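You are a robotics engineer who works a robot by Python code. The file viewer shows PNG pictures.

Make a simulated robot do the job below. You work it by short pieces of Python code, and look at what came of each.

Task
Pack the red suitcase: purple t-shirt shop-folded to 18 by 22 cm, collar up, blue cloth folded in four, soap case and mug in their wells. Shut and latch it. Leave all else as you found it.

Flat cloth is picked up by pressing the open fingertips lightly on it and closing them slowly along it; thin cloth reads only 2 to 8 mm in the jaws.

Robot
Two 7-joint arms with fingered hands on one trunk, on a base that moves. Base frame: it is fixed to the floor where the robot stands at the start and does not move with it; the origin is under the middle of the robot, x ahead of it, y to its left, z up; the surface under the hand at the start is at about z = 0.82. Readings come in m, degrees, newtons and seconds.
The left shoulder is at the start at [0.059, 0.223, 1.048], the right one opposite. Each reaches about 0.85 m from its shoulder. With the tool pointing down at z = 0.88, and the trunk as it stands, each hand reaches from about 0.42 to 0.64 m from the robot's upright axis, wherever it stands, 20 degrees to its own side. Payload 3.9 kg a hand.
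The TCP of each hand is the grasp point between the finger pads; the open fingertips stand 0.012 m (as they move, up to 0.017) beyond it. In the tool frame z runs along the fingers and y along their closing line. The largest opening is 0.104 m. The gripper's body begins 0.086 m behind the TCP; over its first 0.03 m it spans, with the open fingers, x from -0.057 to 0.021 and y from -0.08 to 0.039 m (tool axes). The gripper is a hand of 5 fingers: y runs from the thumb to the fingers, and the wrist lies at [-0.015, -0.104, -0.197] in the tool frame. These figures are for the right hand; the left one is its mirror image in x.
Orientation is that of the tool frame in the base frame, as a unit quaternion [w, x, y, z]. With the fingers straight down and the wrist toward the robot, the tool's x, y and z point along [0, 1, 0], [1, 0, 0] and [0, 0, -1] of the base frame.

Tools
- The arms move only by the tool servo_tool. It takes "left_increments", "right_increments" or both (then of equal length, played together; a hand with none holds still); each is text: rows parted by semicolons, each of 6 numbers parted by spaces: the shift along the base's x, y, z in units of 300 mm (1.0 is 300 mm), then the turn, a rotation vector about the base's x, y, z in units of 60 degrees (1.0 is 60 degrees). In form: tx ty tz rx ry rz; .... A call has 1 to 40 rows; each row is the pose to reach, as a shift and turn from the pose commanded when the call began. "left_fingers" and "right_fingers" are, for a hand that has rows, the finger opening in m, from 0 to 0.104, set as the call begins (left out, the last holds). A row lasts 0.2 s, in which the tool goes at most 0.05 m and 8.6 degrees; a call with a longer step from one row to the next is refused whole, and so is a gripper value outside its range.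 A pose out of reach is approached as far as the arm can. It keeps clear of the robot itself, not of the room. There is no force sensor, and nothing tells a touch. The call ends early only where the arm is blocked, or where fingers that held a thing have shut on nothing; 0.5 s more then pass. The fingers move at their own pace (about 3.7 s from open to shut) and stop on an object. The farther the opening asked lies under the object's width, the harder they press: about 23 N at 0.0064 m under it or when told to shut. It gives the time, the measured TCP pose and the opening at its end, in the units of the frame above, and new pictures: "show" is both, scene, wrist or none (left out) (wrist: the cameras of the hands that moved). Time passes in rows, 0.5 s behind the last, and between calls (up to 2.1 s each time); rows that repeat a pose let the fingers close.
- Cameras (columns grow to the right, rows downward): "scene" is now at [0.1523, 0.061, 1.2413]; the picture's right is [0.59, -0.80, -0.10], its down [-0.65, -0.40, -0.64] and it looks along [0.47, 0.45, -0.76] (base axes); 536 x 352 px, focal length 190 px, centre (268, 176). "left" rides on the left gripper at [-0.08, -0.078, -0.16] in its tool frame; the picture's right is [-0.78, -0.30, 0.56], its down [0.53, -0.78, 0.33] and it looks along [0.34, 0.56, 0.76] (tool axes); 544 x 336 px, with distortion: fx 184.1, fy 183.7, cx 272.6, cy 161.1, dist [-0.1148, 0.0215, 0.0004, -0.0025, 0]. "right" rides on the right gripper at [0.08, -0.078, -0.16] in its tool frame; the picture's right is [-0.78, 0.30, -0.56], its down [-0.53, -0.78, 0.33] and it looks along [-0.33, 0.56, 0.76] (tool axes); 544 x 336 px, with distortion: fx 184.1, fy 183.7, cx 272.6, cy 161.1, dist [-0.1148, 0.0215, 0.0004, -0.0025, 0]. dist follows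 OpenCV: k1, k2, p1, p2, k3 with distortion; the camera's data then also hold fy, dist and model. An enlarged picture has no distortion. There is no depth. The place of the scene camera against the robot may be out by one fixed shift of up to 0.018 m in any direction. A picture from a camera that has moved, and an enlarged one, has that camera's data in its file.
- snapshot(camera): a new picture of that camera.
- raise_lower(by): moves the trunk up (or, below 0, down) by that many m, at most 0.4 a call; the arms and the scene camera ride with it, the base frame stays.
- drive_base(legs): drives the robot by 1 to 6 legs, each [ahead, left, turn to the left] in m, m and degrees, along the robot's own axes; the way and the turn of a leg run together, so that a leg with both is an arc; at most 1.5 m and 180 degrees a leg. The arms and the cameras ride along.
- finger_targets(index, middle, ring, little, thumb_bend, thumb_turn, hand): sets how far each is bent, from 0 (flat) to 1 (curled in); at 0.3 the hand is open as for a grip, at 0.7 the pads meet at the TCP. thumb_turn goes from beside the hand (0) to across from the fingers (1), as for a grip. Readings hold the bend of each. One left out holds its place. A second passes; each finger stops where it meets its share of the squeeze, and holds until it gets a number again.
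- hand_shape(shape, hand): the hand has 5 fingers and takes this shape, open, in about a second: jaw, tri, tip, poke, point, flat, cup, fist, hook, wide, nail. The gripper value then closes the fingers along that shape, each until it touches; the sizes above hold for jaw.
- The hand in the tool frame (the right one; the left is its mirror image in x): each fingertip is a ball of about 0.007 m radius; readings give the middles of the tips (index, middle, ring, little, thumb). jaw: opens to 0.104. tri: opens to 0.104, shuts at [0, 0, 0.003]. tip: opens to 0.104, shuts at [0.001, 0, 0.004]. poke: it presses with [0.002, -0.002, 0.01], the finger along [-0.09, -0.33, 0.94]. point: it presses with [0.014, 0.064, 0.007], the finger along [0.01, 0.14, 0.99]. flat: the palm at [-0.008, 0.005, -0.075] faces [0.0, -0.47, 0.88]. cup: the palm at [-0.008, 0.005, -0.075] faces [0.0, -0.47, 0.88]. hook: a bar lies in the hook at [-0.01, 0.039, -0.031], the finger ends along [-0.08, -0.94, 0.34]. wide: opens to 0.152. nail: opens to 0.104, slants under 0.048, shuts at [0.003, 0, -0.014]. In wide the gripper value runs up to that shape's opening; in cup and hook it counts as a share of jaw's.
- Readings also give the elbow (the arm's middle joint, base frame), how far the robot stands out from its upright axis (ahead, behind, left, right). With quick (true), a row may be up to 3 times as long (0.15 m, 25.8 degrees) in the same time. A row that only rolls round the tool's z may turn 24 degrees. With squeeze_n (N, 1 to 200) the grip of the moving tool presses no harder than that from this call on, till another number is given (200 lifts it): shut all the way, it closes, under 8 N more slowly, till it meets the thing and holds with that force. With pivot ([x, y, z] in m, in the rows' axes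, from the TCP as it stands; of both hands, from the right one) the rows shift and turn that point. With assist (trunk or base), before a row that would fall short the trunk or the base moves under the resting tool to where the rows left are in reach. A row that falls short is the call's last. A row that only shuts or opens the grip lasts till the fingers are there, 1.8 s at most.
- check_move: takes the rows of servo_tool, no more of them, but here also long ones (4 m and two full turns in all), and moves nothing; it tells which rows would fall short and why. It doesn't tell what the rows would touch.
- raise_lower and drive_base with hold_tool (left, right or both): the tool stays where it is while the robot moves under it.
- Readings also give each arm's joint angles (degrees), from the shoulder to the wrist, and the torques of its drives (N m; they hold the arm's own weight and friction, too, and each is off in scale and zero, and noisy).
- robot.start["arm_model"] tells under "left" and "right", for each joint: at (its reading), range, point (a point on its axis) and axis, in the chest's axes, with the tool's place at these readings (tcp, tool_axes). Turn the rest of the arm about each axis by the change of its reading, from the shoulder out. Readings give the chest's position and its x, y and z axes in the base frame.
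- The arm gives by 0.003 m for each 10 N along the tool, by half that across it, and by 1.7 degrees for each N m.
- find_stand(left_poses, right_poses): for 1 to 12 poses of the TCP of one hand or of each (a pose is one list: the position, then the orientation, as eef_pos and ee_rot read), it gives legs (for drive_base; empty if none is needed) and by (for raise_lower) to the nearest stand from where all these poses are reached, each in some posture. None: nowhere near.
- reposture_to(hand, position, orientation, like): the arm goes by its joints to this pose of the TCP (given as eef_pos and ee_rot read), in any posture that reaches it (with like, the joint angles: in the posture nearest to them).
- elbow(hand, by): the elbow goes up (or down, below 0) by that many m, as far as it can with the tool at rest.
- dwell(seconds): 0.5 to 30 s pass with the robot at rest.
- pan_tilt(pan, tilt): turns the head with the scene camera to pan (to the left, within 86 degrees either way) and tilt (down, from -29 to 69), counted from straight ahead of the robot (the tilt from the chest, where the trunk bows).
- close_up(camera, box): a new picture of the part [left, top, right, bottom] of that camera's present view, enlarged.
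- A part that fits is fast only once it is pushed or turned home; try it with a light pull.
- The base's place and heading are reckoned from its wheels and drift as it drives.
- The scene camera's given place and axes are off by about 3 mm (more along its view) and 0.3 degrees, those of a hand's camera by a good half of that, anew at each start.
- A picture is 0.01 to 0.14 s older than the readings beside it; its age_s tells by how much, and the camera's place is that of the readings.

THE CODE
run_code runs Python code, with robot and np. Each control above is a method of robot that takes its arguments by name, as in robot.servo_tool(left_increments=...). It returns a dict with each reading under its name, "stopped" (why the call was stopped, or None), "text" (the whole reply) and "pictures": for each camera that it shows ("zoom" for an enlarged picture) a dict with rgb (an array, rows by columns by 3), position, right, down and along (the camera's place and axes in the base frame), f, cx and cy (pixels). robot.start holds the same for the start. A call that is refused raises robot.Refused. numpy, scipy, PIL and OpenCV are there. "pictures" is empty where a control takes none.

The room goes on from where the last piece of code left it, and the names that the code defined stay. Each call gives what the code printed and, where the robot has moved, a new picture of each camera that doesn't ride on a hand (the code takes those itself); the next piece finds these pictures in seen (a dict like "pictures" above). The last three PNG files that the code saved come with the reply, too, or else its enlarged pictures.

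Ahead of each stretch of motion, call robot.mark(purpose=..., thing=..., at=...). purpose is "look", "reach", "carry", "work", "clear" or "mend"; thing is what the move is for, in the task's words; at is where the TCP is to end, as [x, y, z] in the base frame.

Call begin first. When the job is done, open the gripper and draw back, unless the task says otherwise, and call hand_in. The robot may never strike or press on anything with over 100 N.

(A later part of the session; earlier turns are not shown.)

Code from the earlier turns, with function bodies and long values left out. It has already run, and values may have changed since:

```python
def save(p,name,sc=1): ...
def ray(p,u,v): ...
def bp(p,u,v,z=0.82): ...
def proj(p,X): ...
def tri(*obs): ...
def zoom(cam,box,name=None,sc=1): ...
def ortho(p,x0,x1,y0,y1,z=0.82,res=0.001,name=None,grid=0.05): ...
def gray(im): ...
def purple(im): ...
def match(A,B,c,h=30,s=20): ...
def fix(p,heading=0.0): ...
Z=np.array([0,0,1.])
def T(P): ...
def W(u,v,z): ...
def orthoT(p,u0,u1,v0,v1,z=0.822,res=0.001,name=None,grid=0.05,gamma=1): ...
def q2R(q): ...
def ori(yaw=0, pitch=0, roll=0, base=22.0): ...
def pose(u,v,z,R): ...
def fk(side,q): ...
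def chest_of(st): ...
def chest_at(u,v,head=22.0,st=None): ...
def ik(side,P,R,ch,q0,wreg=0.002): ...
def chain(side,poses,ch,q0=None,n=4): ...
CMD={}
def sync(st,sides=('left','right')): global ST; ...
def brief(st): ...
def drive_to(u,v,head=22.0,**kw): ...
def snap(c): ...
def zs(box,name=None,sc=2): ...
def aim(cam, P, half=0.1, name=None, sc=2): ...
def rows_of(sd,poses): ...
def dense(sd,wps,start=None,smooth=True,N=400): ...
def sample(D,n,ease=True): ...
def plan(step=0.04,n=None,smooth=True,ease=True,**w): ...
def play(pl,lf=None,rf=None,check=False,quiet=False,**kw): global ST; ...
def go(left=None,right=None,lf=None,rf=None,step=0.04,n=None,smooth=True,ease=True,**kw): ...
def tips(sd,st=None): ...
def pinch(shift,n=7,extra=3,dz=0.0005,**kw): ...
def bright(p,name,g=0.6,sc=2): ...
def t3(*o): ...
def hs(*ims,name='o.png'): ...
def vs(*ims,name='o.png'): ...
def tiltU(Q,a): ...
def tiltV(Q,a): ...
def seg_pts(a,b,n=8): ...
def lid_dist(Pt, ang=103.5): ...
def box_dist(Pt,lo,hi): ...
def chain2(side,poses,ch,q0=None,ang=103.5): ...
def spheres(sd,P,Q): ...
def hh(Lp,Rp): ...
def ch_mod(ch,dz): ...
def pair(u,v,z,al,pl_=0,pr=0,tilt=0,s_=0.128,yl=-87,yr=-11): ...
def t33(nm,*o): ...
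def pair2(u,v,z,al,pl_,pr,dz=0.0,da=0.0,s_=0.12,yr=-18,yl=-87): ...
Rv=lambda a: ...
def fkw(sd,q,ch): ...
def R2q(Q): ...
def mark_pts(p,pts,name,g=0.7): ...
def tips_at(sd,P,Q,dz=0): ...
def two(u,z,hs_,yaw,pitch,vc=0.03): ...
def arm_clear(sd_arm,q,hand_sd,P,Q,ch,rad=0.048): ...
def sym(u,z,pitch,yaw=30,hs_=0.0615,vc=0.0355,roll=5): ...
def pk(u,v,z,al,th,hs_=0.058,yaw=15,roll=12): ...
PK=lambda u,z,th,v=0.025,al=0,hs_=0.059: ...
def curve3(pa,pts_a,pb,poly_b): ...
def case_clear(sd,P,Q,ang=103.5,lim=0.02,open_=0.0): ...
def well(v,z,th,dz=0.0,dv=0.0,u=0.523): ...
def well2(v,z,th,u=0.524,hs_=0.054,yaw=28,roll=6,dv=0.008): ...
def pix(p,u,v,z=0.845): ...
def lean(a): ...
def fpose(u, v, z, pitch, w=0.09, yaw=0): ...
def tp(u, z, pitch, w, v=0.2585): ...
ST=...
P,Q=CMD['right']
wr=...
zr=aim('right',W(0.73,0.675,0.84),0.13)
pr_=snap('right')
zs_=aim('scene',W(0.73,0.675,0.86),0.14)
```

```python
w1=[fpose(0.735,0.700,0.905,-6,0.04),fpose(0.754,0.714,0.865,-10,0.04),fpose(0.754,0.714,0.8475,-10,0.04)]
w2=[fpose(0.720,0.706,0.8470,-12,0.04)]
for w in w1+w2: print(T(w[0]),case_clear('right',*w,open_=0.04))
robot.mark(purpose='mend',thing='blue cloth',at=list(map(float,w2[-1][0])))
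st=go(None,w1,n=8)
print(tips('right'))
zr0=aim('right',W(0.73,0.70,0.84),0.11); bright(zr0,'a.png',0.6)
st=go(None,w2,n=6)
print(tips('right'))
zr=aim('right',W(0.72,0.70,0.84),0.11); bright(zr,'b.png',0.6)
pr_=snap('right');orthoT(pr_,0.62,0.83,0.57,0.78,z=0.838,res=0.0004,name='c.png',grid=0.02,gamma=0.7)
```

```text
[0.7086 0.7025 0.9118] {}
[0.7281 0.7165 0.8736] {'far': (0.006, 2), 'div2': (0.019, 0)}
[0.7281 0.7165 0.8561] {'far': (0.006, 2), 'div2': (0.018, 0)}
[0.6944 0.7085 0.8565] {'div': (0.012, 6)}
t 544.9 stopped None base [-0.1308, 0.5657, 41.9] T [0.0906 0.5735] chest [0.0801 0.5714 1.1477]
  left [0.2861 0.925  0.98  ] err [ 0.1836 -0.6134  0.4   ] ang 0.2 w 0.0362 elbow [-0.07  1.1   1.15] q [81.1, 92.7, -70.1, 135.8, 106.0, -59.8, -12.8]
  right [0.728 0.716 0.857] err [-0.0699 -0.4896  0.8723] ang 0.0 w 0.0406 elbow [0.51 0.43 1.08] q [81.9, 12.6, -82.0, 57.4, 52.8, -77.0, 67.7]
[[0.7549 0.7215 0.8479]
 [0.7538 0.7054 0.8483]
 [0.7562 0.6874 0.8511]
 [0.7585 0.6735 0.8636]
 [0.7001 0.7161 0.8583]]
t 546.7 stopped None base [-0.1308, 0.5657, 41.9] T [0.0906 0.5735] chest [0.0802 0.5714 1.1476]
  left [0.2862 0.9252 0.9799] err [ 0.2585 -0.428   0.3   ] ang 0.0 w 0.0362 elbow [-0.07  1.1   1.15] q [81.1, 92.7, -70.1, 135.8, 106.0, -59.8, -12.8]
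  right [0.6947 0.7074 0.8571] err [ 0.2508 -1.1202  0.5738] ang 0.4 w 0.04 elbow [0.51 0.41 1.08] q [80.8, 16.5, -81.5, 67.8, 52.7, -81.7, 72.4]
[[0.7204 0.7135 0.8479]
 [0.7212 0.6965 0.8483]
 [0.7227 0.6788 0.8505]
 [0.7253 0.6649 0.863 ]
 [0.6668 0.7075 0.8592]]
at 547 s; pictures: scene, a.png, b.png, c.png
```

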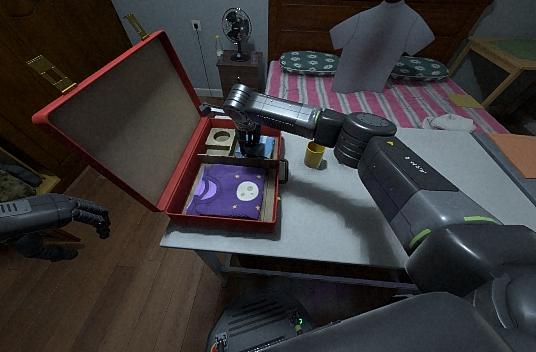

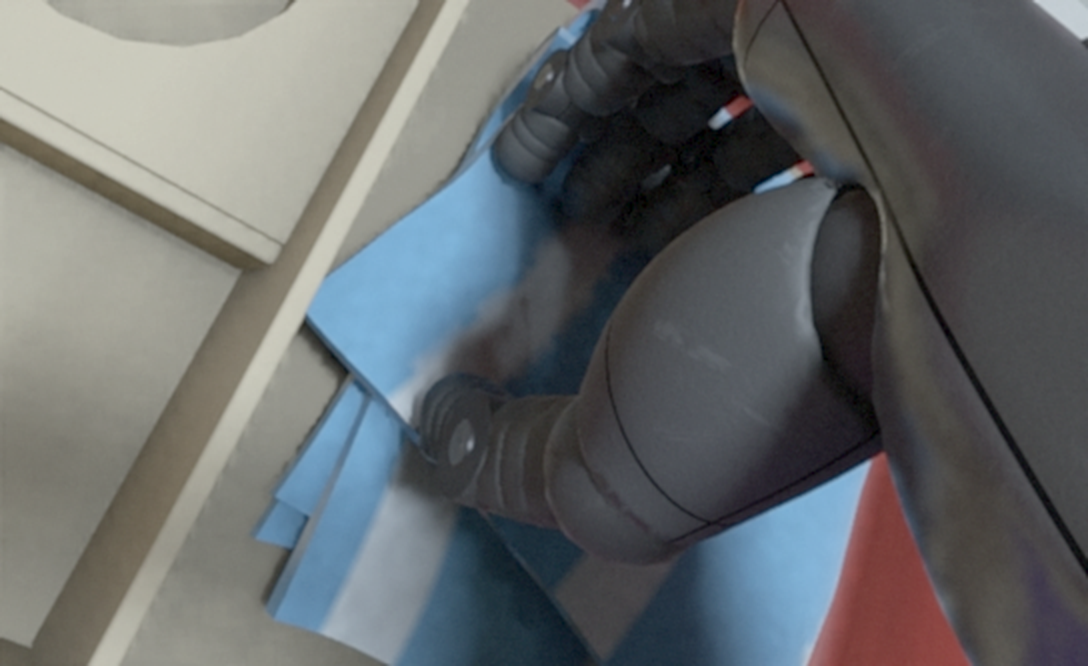

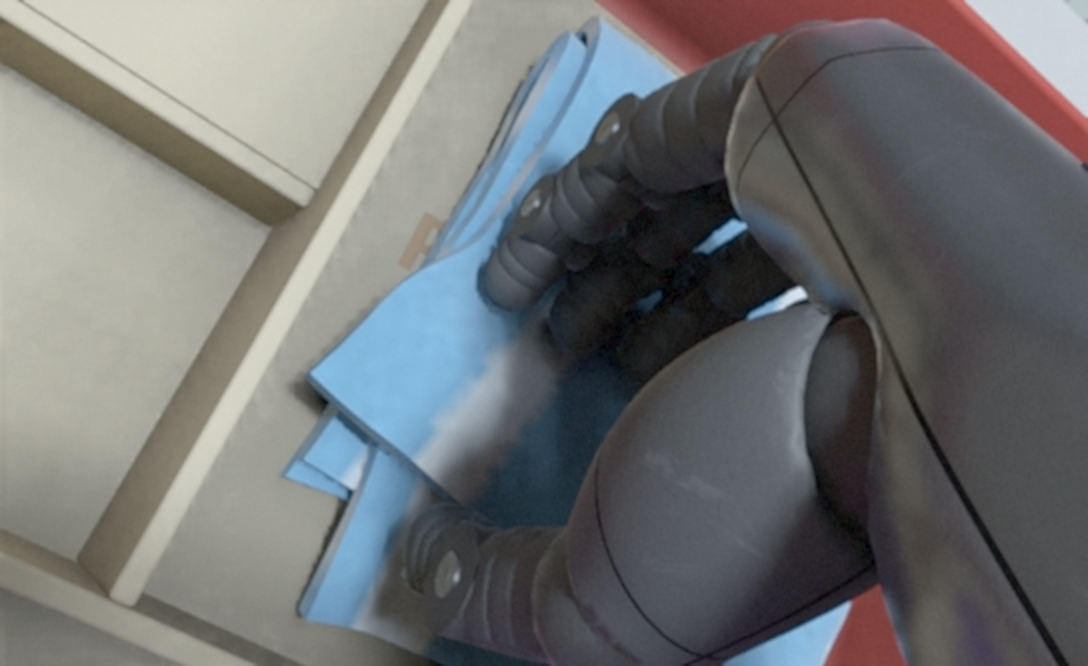

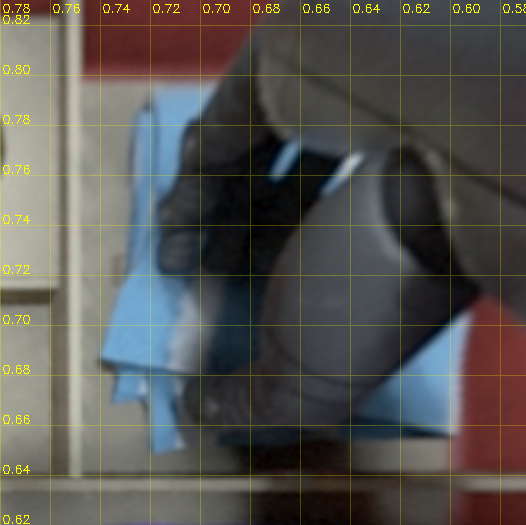

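```python
st=go(None,[fpose(0.722,0.70,0.875,-10,0.04),fpose(0.725,0.655,0.935,-5,0.04)],n=6)
zr=aim('right',W(0.725,0.675,0.84),0.12); bright(zr,'a.png',0.6)
pr_=snap('right');orthoT(pr_,0.62,0.83,0.57,0.78,z=0.838,res=0.0004,name='b.png',grid=0.02,gamma=0.7)
zs_=aim('scene',W(0.73,0.675,0.86),0.14); bright(zs_,'c.png',0.6)
```

```text
t 548.4 stopped None base [-0.1308, 0.5657, 41.9] T [0.0906 0.5735] chest [0.0799 0.5709 1.1483]
  left [0.286  0.9251 0.9799] err [ 0.0356 -0.4458  0.3   ] ang 0.0 w 0.0362 elbow [-0.07  1.1   1.15] q [80.9, 92.7, -70.3, 135.7, 106.0, -59.6, -13.0]
  right [0.6983 0.6562 0.9421] err [-0.1866 -1.2921  0.762 ] ang 0.3 w 0.041 elbow [0.52 0.35 1.12] q [86.9, 27.4, -79.7, 84.4, 52.3, -88.3, 75.0]
at 548 s; pictures: scene, a.png, b.png, c.png
```

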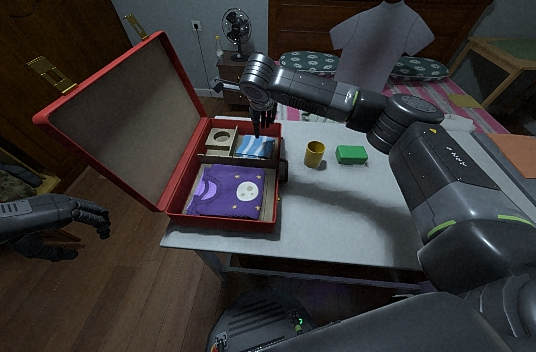

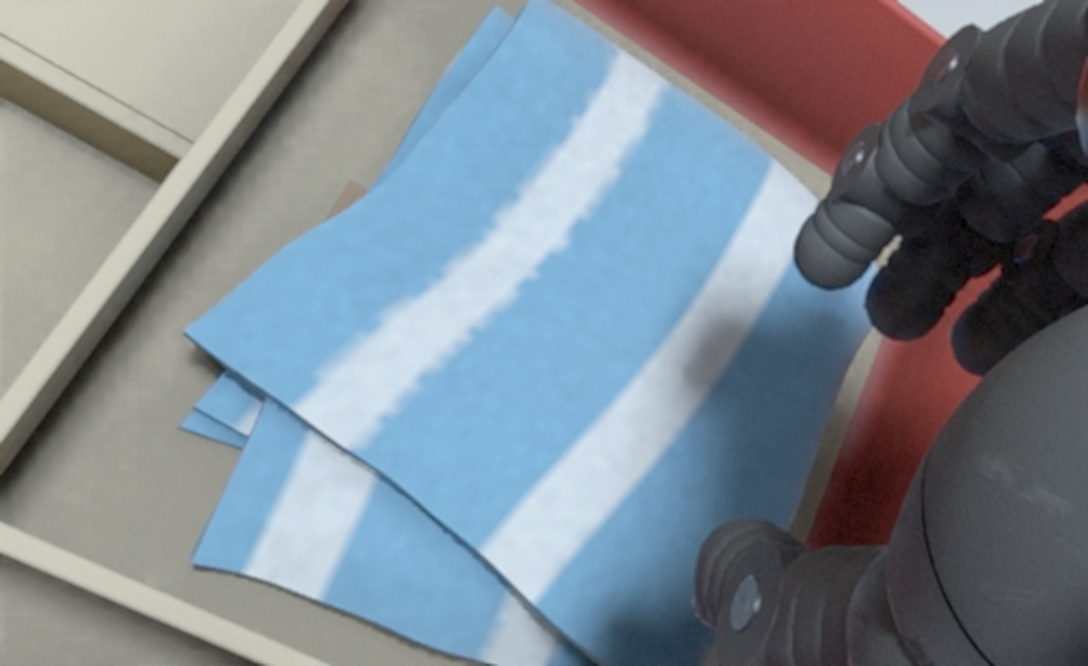

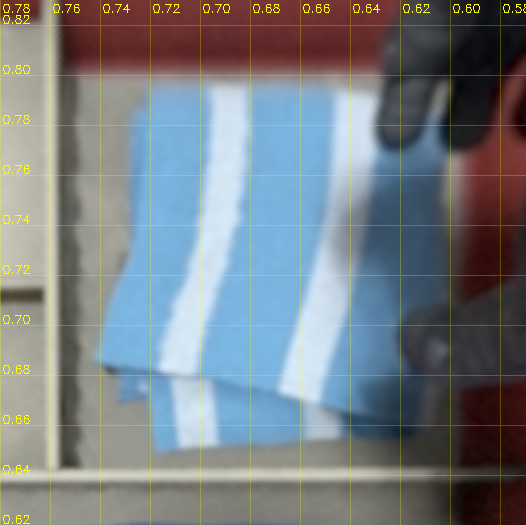

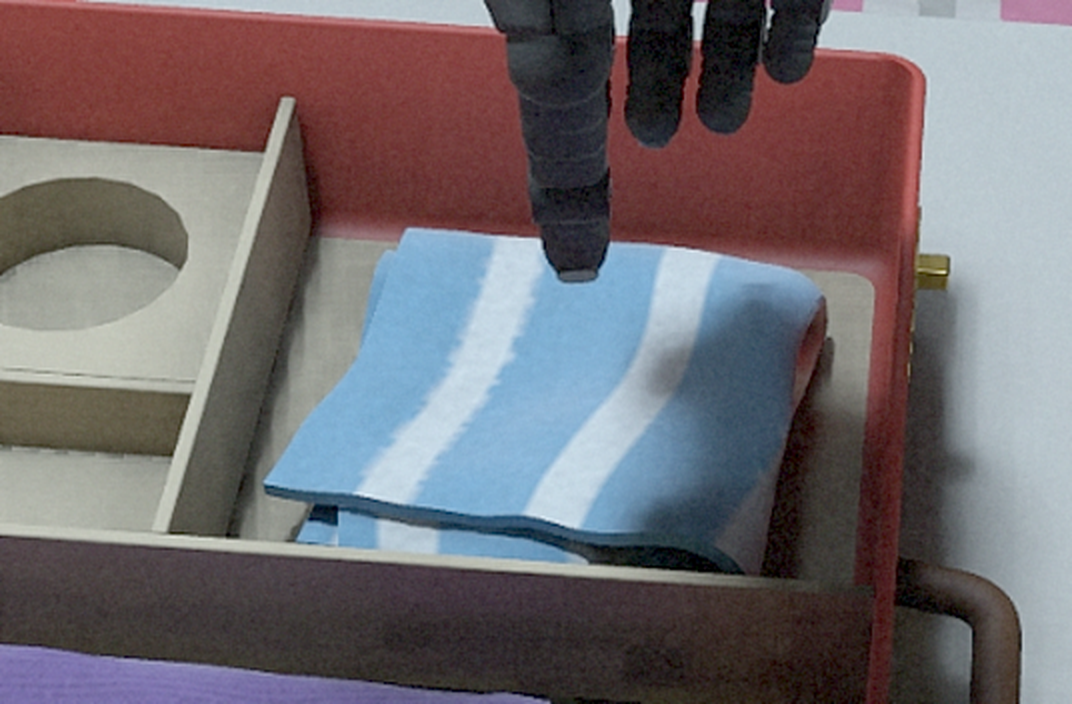

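```python
w1=[fpose(0.712,0.680,0.885,-10,0.04),fpose(0.712,0.682,0.8485,-12,0.04)]
w2=[fpose(0.728,0.684,0.8480,-12,0.04)]
for w in w1+w2: print(T(w[0]),case_clear('right',*w,open_=0.04))
robot.mark(purpose='mend',thing='blue cloth',at=list(map(float,w2[-1][0])))
st=go(None,w1,n=6,quiet=True)
st=go(None,w2,n=4)
print(tips('right'))
zr=aim('right',W(0.72,0.70,0.84),0.11); bright(zr,'b.png',0.6)
pr_=snap('right');orthoT(pr_,0.62,0.83,0.57,0.78,z=0.836,res=0.0004,name='c.png',grid=0.02,gamma=0.7)
```

```text
[0.6861 0.6825 0.8936] {}
[0.6864 0.6845 0.858 ] {'div': (0.012, 6)}
[0.7024 0.6865 0.8575] {'div': (0.017, 6)}
t 551.6 stopped None base [-0.1308, 0.5657, 41.9] T [0.0906 0.5735] chest [0.0797 0.5711 1.1484]
  left [0.2859 0.925  0.98  ] err [-0.0019 -0.5385  0.4   ] ang 0.0 w 0.0362 elbow [-0.07  1.1   1.15] q [81.0, 92.7, -70.3, 135.8, 105.9, -59.6, -12.9]
  right [0.7018 0.6852 0.8584] err [-0.6396 -1.2985  0.8738] ang 0.1 w 0.0394 elbow [0.51 0.39 1.08] q [80.6, 19.9, -81.3, 69.7, 53.8, -81.1, 71.0]
[[0.7261 0.6913 0.8492]
 [0.7275 0.674  0.8478]
 [0.729  0.6568 0.8519]
 [0.7324 0.6427 0.8639]
 [0.6739 0.6853 0.8607]]
at 552 s; pictures: scene, b.png, c.png
```

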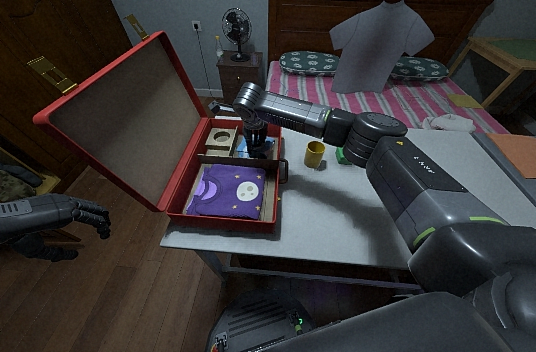

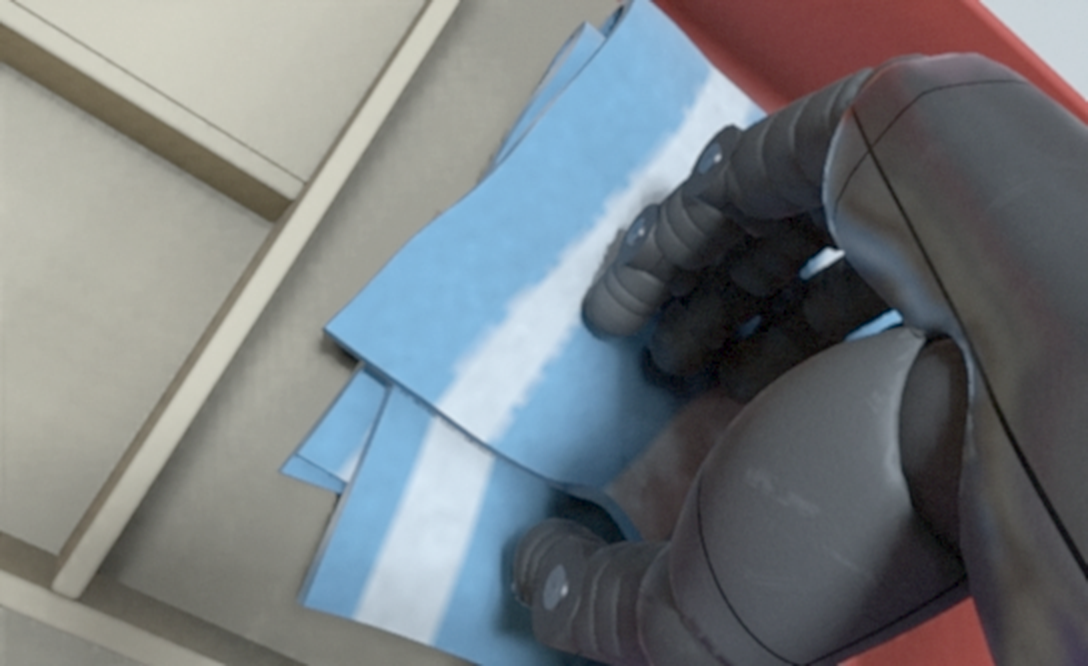

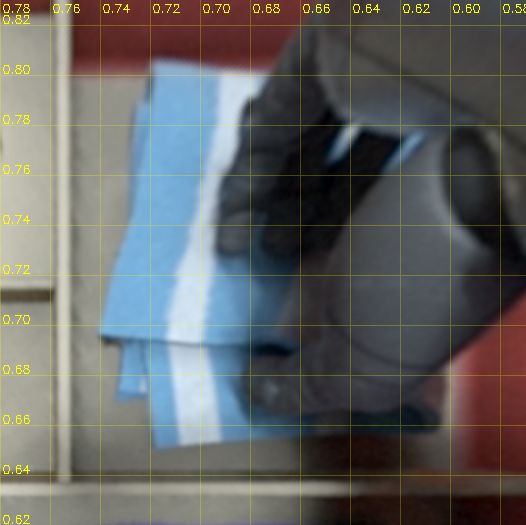

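```python
def thp(u,v,z,pitch,w=0.075,yaw=0):
    Q=ori(yaw,pitch);return (W(u,v,z)-Q.apply([0,-(w/2+0.008),0.0022]),Q)
w1=[thp(0.682,0.695,0.875,-2,0.06),thp(0.687,0.722,0.866,8),thp(0.688,0.727,0.8385,11)]
w2=[thp(0.673,0.724,0.8385,10)]
for w in w1+w2: print(T(w[0]),case_clear('right',*w,open_=0.075),T(w[0]+w[1].apply([-0.011,0.0445,0.004])))
robot.mark(purpose='mend',thing='blue cloth',at=list(map(float,w2[-1][0])))
st=go(None,w1,rf=0.075,n=9)
print(tips('right'))
zr=aim('right',W(0.70,0.71,0.84),0.10); bright(zr,'a.png',0.6)
zs_=aim('scene',W(0.70,0.70,0.86),0.12); bright(zs_,'b.png',0.6)
```

```text
[0.7201 0.695  0.8759] {'far': (0.01, 2)} [0.7644 0.684  0.8703]
[0.7318 0.722  0.8745] {'far': (0.009, 1), 'div2': (0.013, 0)} [0.7764 0.711  0.8767]
[0.7322 0.727  0.8493] {'far': (0.005, 2), 'div': (0.011, 6), 'div2': (0.008, 0)} [0.7767 0.716  0.8539]
[0.7174 0.724  0.8486] {'far': (0.019, 2), 'div': (-0.004, 6), 'div2': (0.011, 0)} [0.7619 0.713  0.8524]
t 553.9 stopped None base [-0.1308, 0.5656, 41.9] T [0.0906 0.5734] chest [0.0792 0.5711 1.1485]
  left [0.2856 0.9248 0.9801] err [-0.2997 -0.7417  0.5   ] ang 0.1 w 0.0362 elbow [-0.07  1.1   1.15] q [81.0, 92.6, -70.3, 135.8, 105.9, -59.7, -12.8]
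  right [0.7316 0.7261 0.8519] err [-0.6646 -0.8814  2.5586] ang 0.2 w 0.0758 elbow [0.51 0.42 1.07] q [79.5, 15.0, -89.7, 71.8, 29.8, -75.8, 87.3]
[[0.7771 0.7327 0.8562]
 [0.7774 0.7144 0.8563]
 [0.7752 0.6988 0.8608]
 [0.7739 0.684  0.8745]
 [0.688  0.7258 0.8405]]
at 554 s; pictures: scene, a.png, b.png
```

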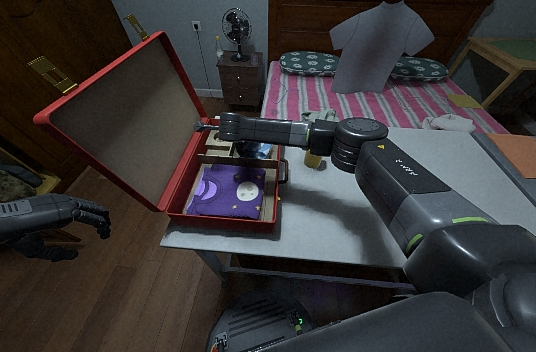

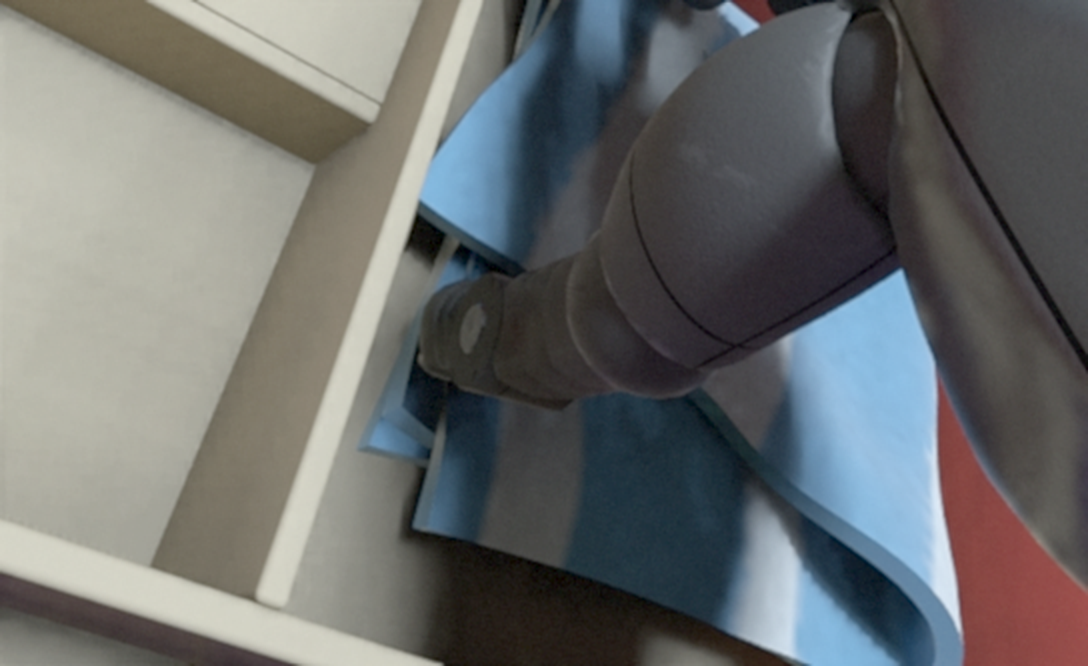

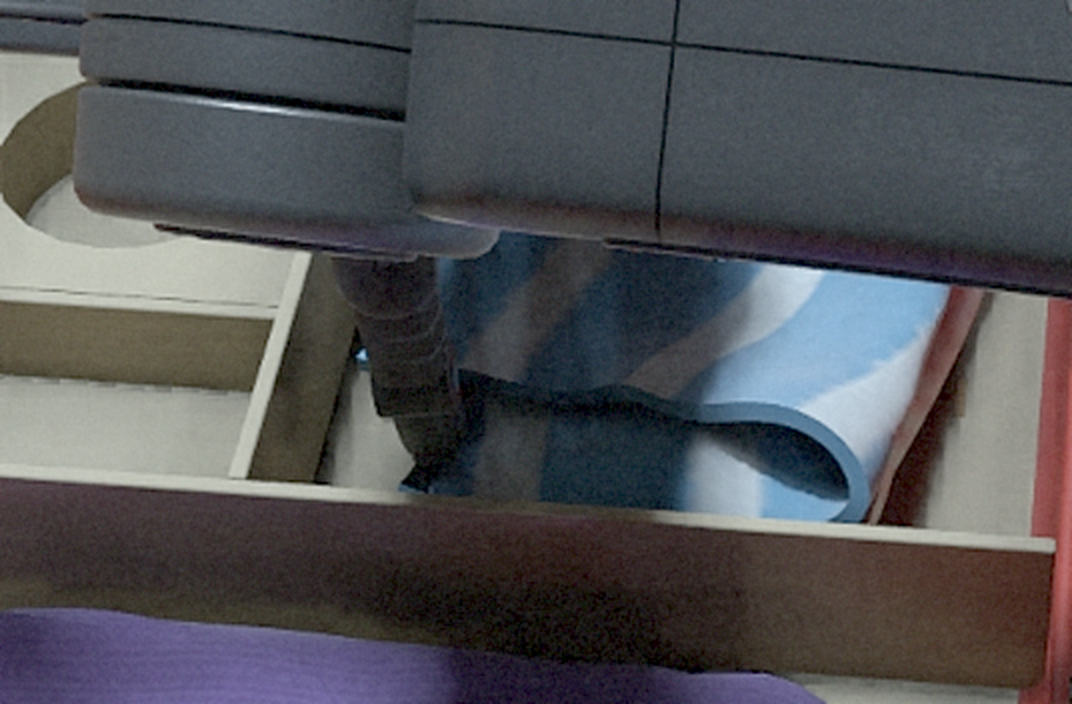

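```python
orthoT(zr,0.64,0.72,0.68,0.76,z=0.836,res=0.00012,name='a.png',grid=0.01,gamma=0.6)
print(T(zr['position']))
```

```text
[0.6259 0.8062 0.9948]
at 554 s; pictures: a.png
```

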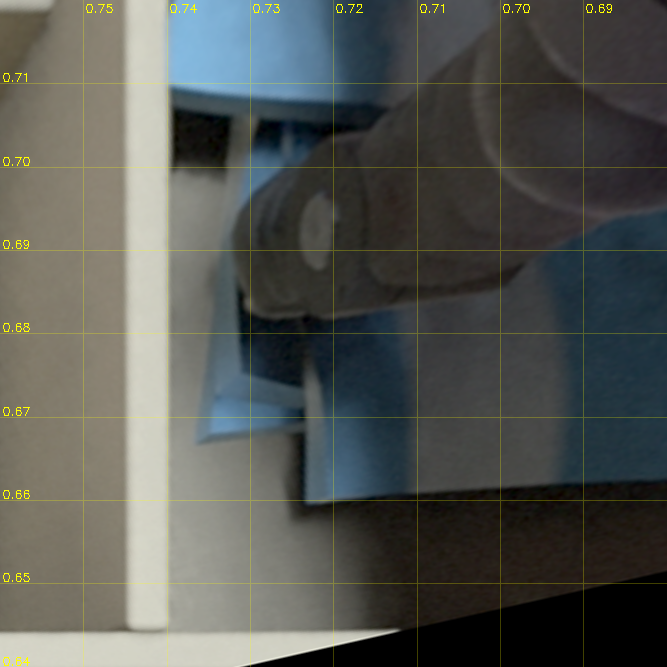

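```python
zr=aim('right',W(0.765,0.725,0.84),0.06); bright(zr,'a.png',0.55)
orthoT(zr,0.70,0.82,0.67,0.76,z=0.836,res=0.00018,name='b.png',grid=0.01,gamma=0.6)
```

```text
at 554 s; pictures: a.png, b.png
```

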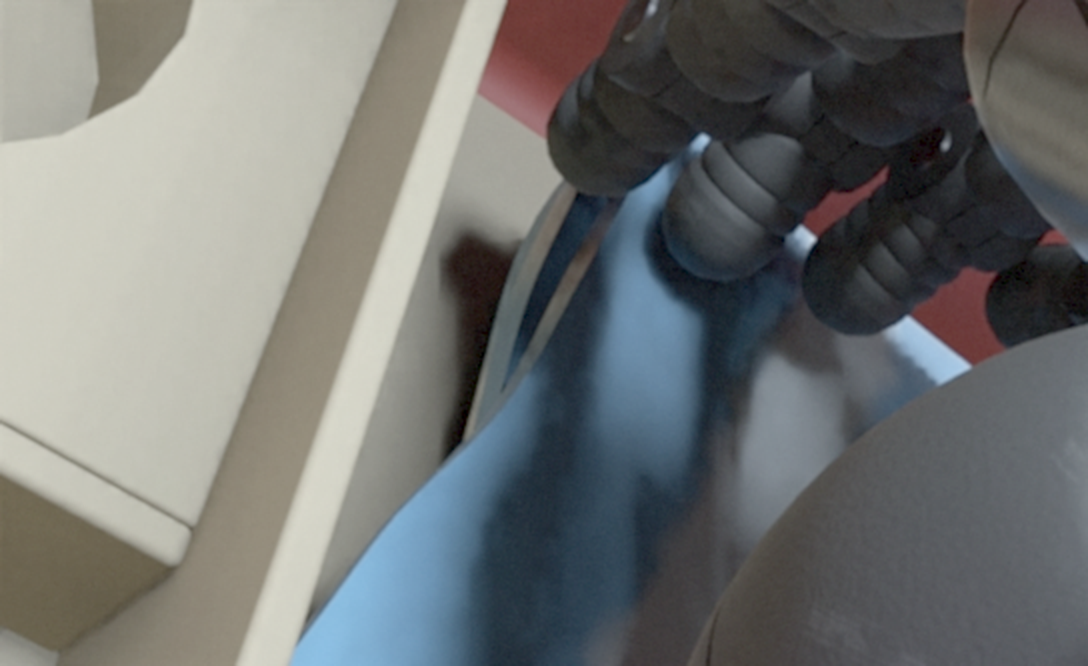

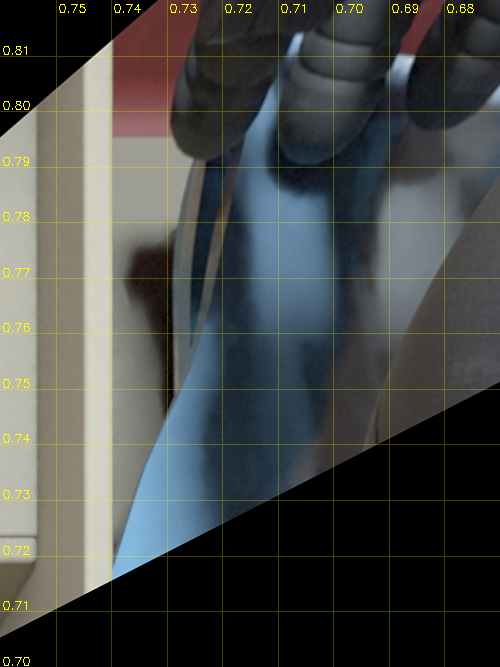

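```python
w1=[thp(0.686,0.724,0.850,11),thp(0.675,0.703,0.856,8,yaw=10),thp(0.671,0.695,0.8425,5.5,yaw=15)]
robot.mark(purpose='mend',thing='blue cloth',at=list(map(float,w1[-1][0])))
st=go(None,w1,n=7)
print(tips('right'),ST['right_bend'])
zr=aim('right',W(0.71,0.70,0.84),0.11); bright(zr,'a.png',0.6)
pr_=snap('right');orthoT(pr_,0.62,0.83,0.57,0.78,z=0.838,res=0.0004,name='b.png',grid=0.02,gamma=0.7)
```

```text
t 556.5 stopped None base [-0.1308, 0.5657, 41.9] T [0.0906 0.5735] chest [0.0797 0.5711 1.1484]
  left [0.2859 0.925  0.9799] err [-0.0019 -0.5385  0.3   ] ang 0.0 w 0.0362 elbow [-0.07  1.1   1.15] q [80.9, 92.7, -70.3, 135.8, 105.9, -59.6, -12.9]
  right [0.7141 0.7058 0.8494] err [-0.4528 -0.8777  0.3491] ang 0.2 w 0.0768 elbow [0.51 0.37 1.07] q [79.3, 23.9, -88.0, 80.5, 37.5, -67.1, 72.9]
[[0.7566 0.7239 0.8493]
 [0.7606 0.7064 0.8509]
 [0.7639 0.6907 0.8541]
 [0.7677 0.6764 0.8679]
 [0.6718 0.6948 0.8415]] [0.41, 0.41, 0.41, 0.42, 0.39, 0.99]
at 557 s; pictures: scene, a.png, b.png
```

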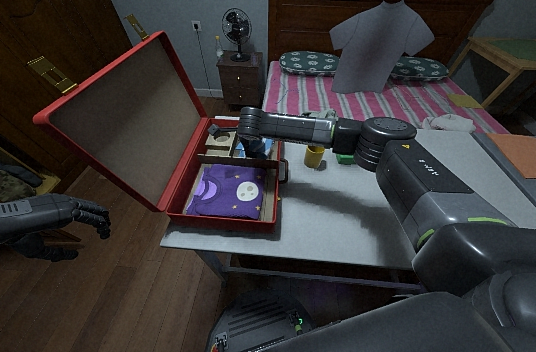

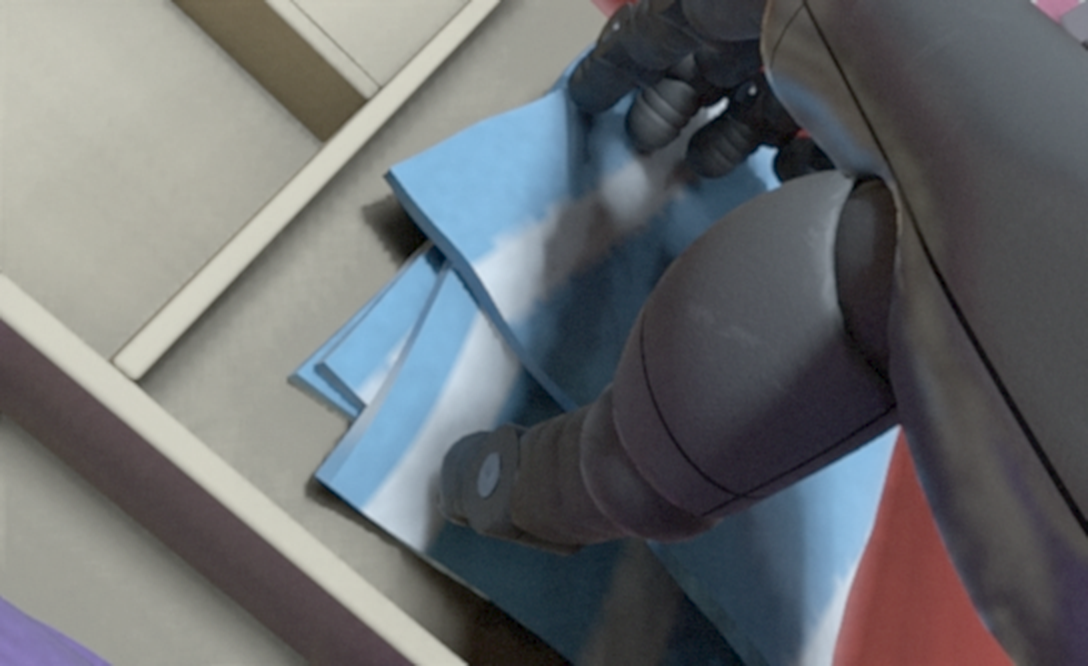

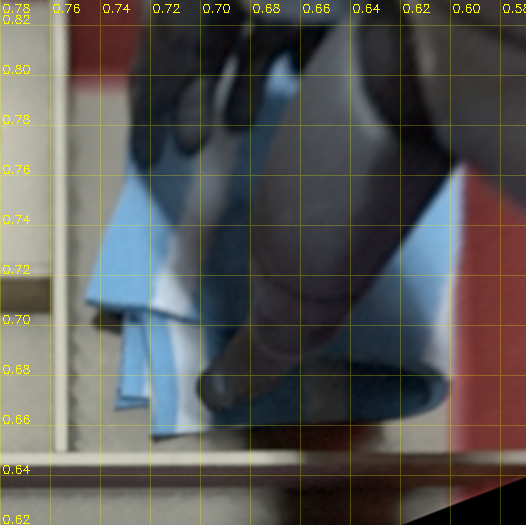

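```python
st=go(None,[thp(0.671,0.695,0.8395,7.0,yaw=15)],n=2)
st=robot.finger_targets(hand='right',index=0.60,middle=0.60,ring=0.58,little=0.5);ST=st;brief(st)
print(tips('right'),ST['right_bend'])
zr=aim('right',W(0.71,0.70,0.84),0.11); bright(zr,'a.png',0.6)
pr_=snap('right');orthoT(pr_,0.62,0.83,0.57,0.78,z=0.838,res=0.0004,name='b.png',grid=0.02,gamma=0.7)
```

```text
t 557.2 stopped None base [-0.1308, 0.5657, 41.9] T [0.0906 0.5735] chest [0.0797 0.5711 1.148 ]
  left [0.2859 0.9249 0.98  ] err [-0.0393 -0.6312  0.4   ] ang 0.0 w 0.0362 elbow [-0.07  1.1   1.15] q [81.0, 92.7, -70.2, 135.8, 106.0, -59.7, -12.9]
  right [0.7134 0.7061 0.8487] err [-0.9212 -0.5671  1.4713] ang 0.3 w 0.0733 elbow [0.51 0.37 1.07] q [79.9, 24.3, -89.8, 81.7, 36.0, -66.5, 75.4]
t 558.3 stopped None base [-0.1308, 0.5657, 41.9] T [0.0906 0.5735] chest [0.0798 0.5711 1.148 ]
  left [0.2859 0.925  0.98  ] err [-0.0019 -0.5385  0.4   ] ang 0.0 w 0.0362 elbow [-0.07  1.1   1.15] q [81.0, 92.7, -70.2, 135.8, 106.0, -59.7, -12.9]
  right [0.7135 0.7061 0.8487] err [-0.8838 -0.4744  1.4713] ang 0.3 w 0.0518 elbow [0.51 0.37 1.07] q [79.8, 24.3, -89.8, 81.7, 35.9, -66.4, 75.4]
[[0.7328 0.7181 0.8468]
 [0.738  0.7006 0.8469]
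 [0.7449 0.6855 0.8514]
 [0.7591 0.6737 0.8653]
 [0.6695 0.695  0.8406]] [0.6, 0.59, 0.57, 0.48, 0.43, 0.99]
at 558 s; pictures: scene, a.png, b.png
```

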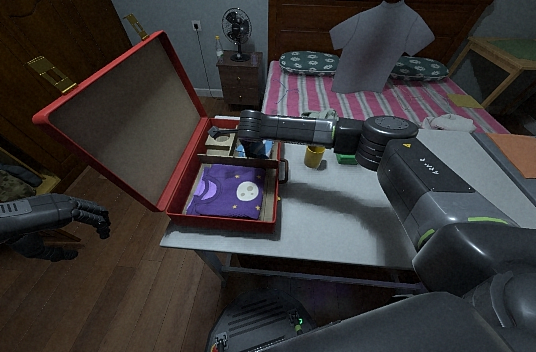

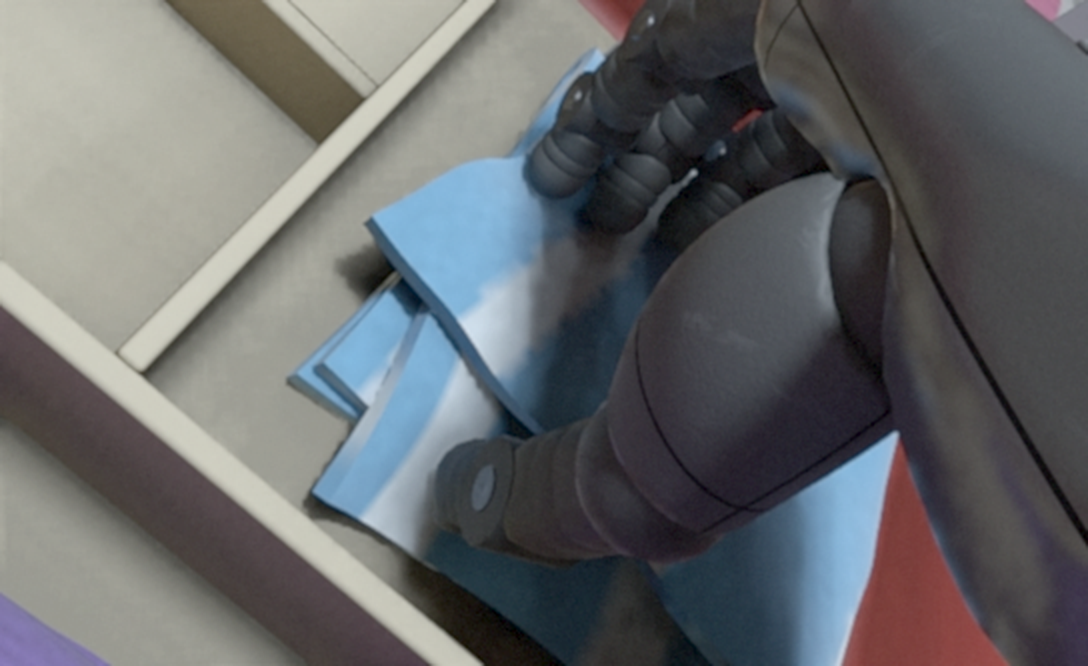

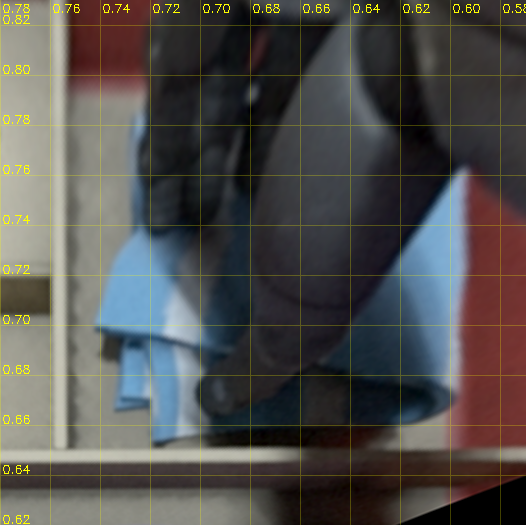

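```python
P,Q=CMD['right']
robot.mark(purpose='clear',thing='blue cloth',at=list(map(float,W(0.70,0.64,0.95))))
st=go(None,[(P+0.03*Z,Q),(W(0.705,0.655,0.945),ori(5,0))],n=6)
zr=aim('right',W(0.725,0.675,0.84),0.12); bright(zr,'a.png',0.6)
pr_=snap('right');orthoT(pr_,0.62,0.83,0.57,0.78,z=0.838,res=0.0004,name='b.png',grid=0.02,gamma=0.7)
zs_=aim('scene',W(0.73,0.675,0.86),0.14); bright(zs_,'c.png',0.6)
```

```text
t 560.0 stopped None base [-0.1308, 0.5656, 41.9] T [0.0906 0.5734] chest [0.0797 0.5706 1.1485]
  left [0.2859 0.9249 0.98  ] err [-0.0768 -0.724   0.4   ] ang 0.0 w 0.0362 elbow [-0.07  1.1   1.15] q [80.9, 92.7, -70.3, 135.7, 106.0, -59.6, -13.0]
  right [0.7046 0.6538 0.9458] err [-0.3929 -1.2467  0.8   ] ang 0.1 w 0.0512 elbow [0.52 0.34 1.12] q [88.4, 30.1, -83.2, 88.3, 50.1, -83.1, 74.0]
at 560 s; pictures: scene, a.png, b.png, c.png
```

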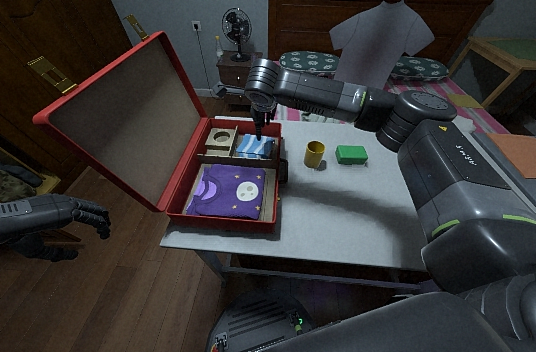

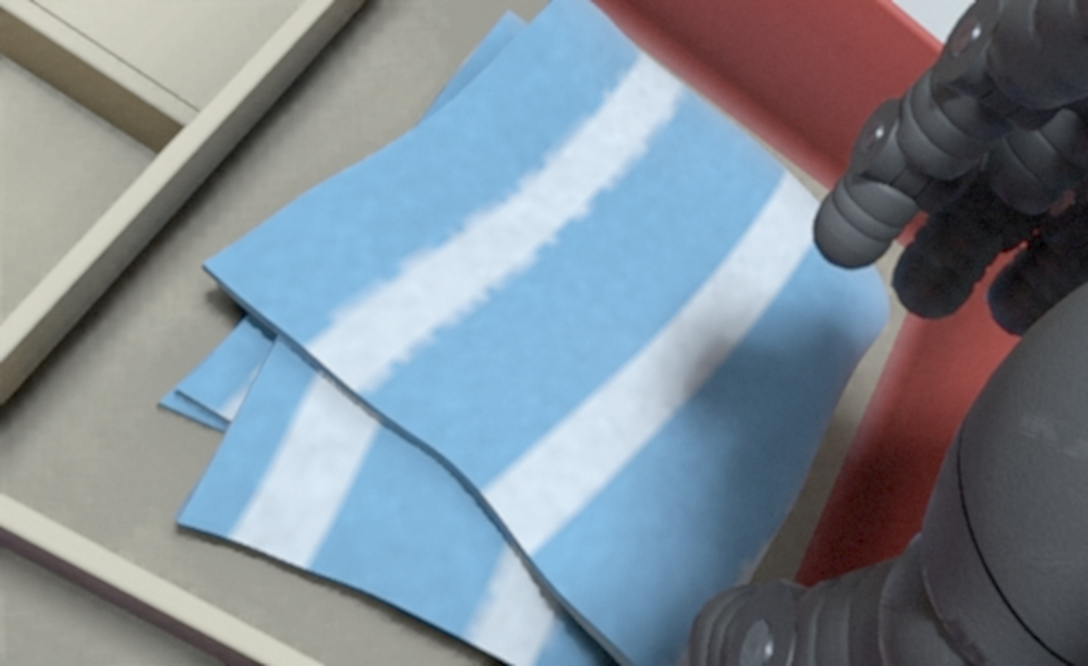

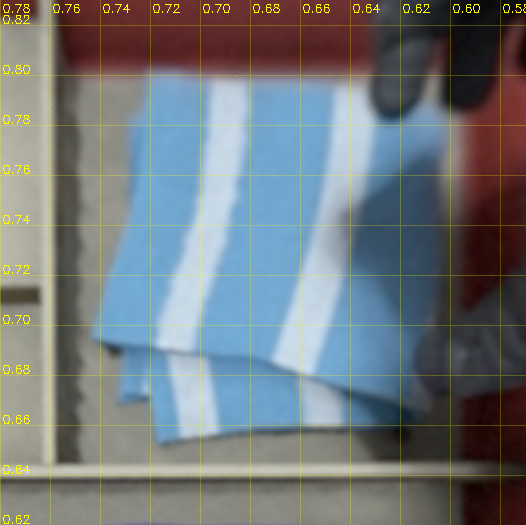

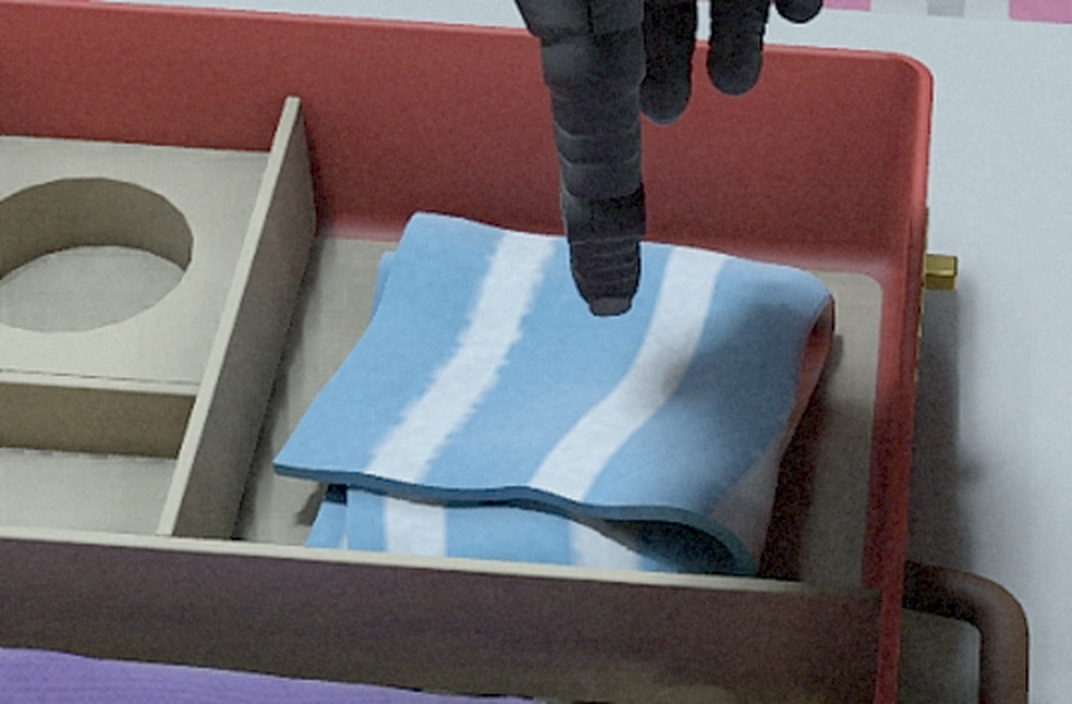

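```python
w1=[fpose(0.713,0.680,0.895,-14,0.025),fpose(0.715,0.691,0.8475,-20,0.02)]
w2=[fpose(0.700,0.662,0.8490,-20,0.02)]
for w in w1+w2: print(T(w[0]),case_clear('right',*w,open_=0.02))
robot.mark(purpose='mend',thing='blue cloth',at=list(map(float,w2[-1][0])))
st=go(None,w1,rf=0.02,n=8)
print(tips('right'))
st=go(None,w2,n=6)
print(tips('right'))
zr=aim('right',W(0.71,0.69,0.84),0.12); bright(zr,'a.png',0.6)
pr_=snap('right');orthoT(pr_,0.62,0.83,0.57,0.78,z=0.838,res=0.0004,name='b.png',grid=0.02,gamma=0.7)
zs_=aim('scene',W(0.73,0.675,0.86),0.14); bright(zs_,'c.png',0.6)
```

```text
[0.695  0.6825 0.9036] {}
[0.7004 0.6935 0.8571] {}
[0.6854 0.6645 0.8586] {'div': (0.019, 6)}
t 562.3 stopped None base [-0.1308, 0.5656, 41.9] T [0.0906 0.5734] chest [0.0797 0.5711 1.1483]
  left [0.2858 0.925  0.98  ] err [-0.132  -0.5938  0.4   ] ang 0.1 w 0.0362 elbow [-0.07  1.1   1.15] q [81.0, 92.7, -70.3, 135.8, 105.9, -59.7, -12.8]
  right [0.6998 0.692  0.857 ] err [-0.593  -1.458  -0.0731] ang 0.4 w 0.0189 elbow [0.51 0.41 1.09] q [82.5, 16.2, -82.0, 59.8, 62.9, -81.4, 64.8]
[[0.7143 0.6977 0.8474]
 [0.7141 0.6814 0.8476]
 [0.7161 0.6637 0.8508]
 [0.7227 0.6495 0.8613]
 [0.6815 0.6926 0.8598]]
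t 563.9 stopped None base [-0.1308, 0.5657, 41.9] T [0.0906 0.5735] chest [0.0799 0.571  1.1483]
  left [0.2861 0.925  0.9799] err [ 0.1836 -0.6134  0.3   ] ang 0.0 w 0.0362 elbow [-0.07  1.1   1.15] q [81.0, 92.7, -70.3, 135.8, 106.0, -59.7, -12.9]
  right [0.6851 0.6638 0.8587] err [-0.2496 -0.7259  0.1269] ang 0.4 w 0.0195 elbow [0.52 0.38 1.08] q [81.6, 22.8, -81.5, 70.3, 62.4, -83.2, 68.2]
[[0.6998 0.6694 0.8495]
 [0.6995 0.6531 0.8493]
 [0.7015 0.6355 0.8525]
 [0.708  0.6213 0.863 ]
 [0.6668 0.6644 0.8615]]
at 564 s; pictures: scene, a.png, b.png, c.png
```

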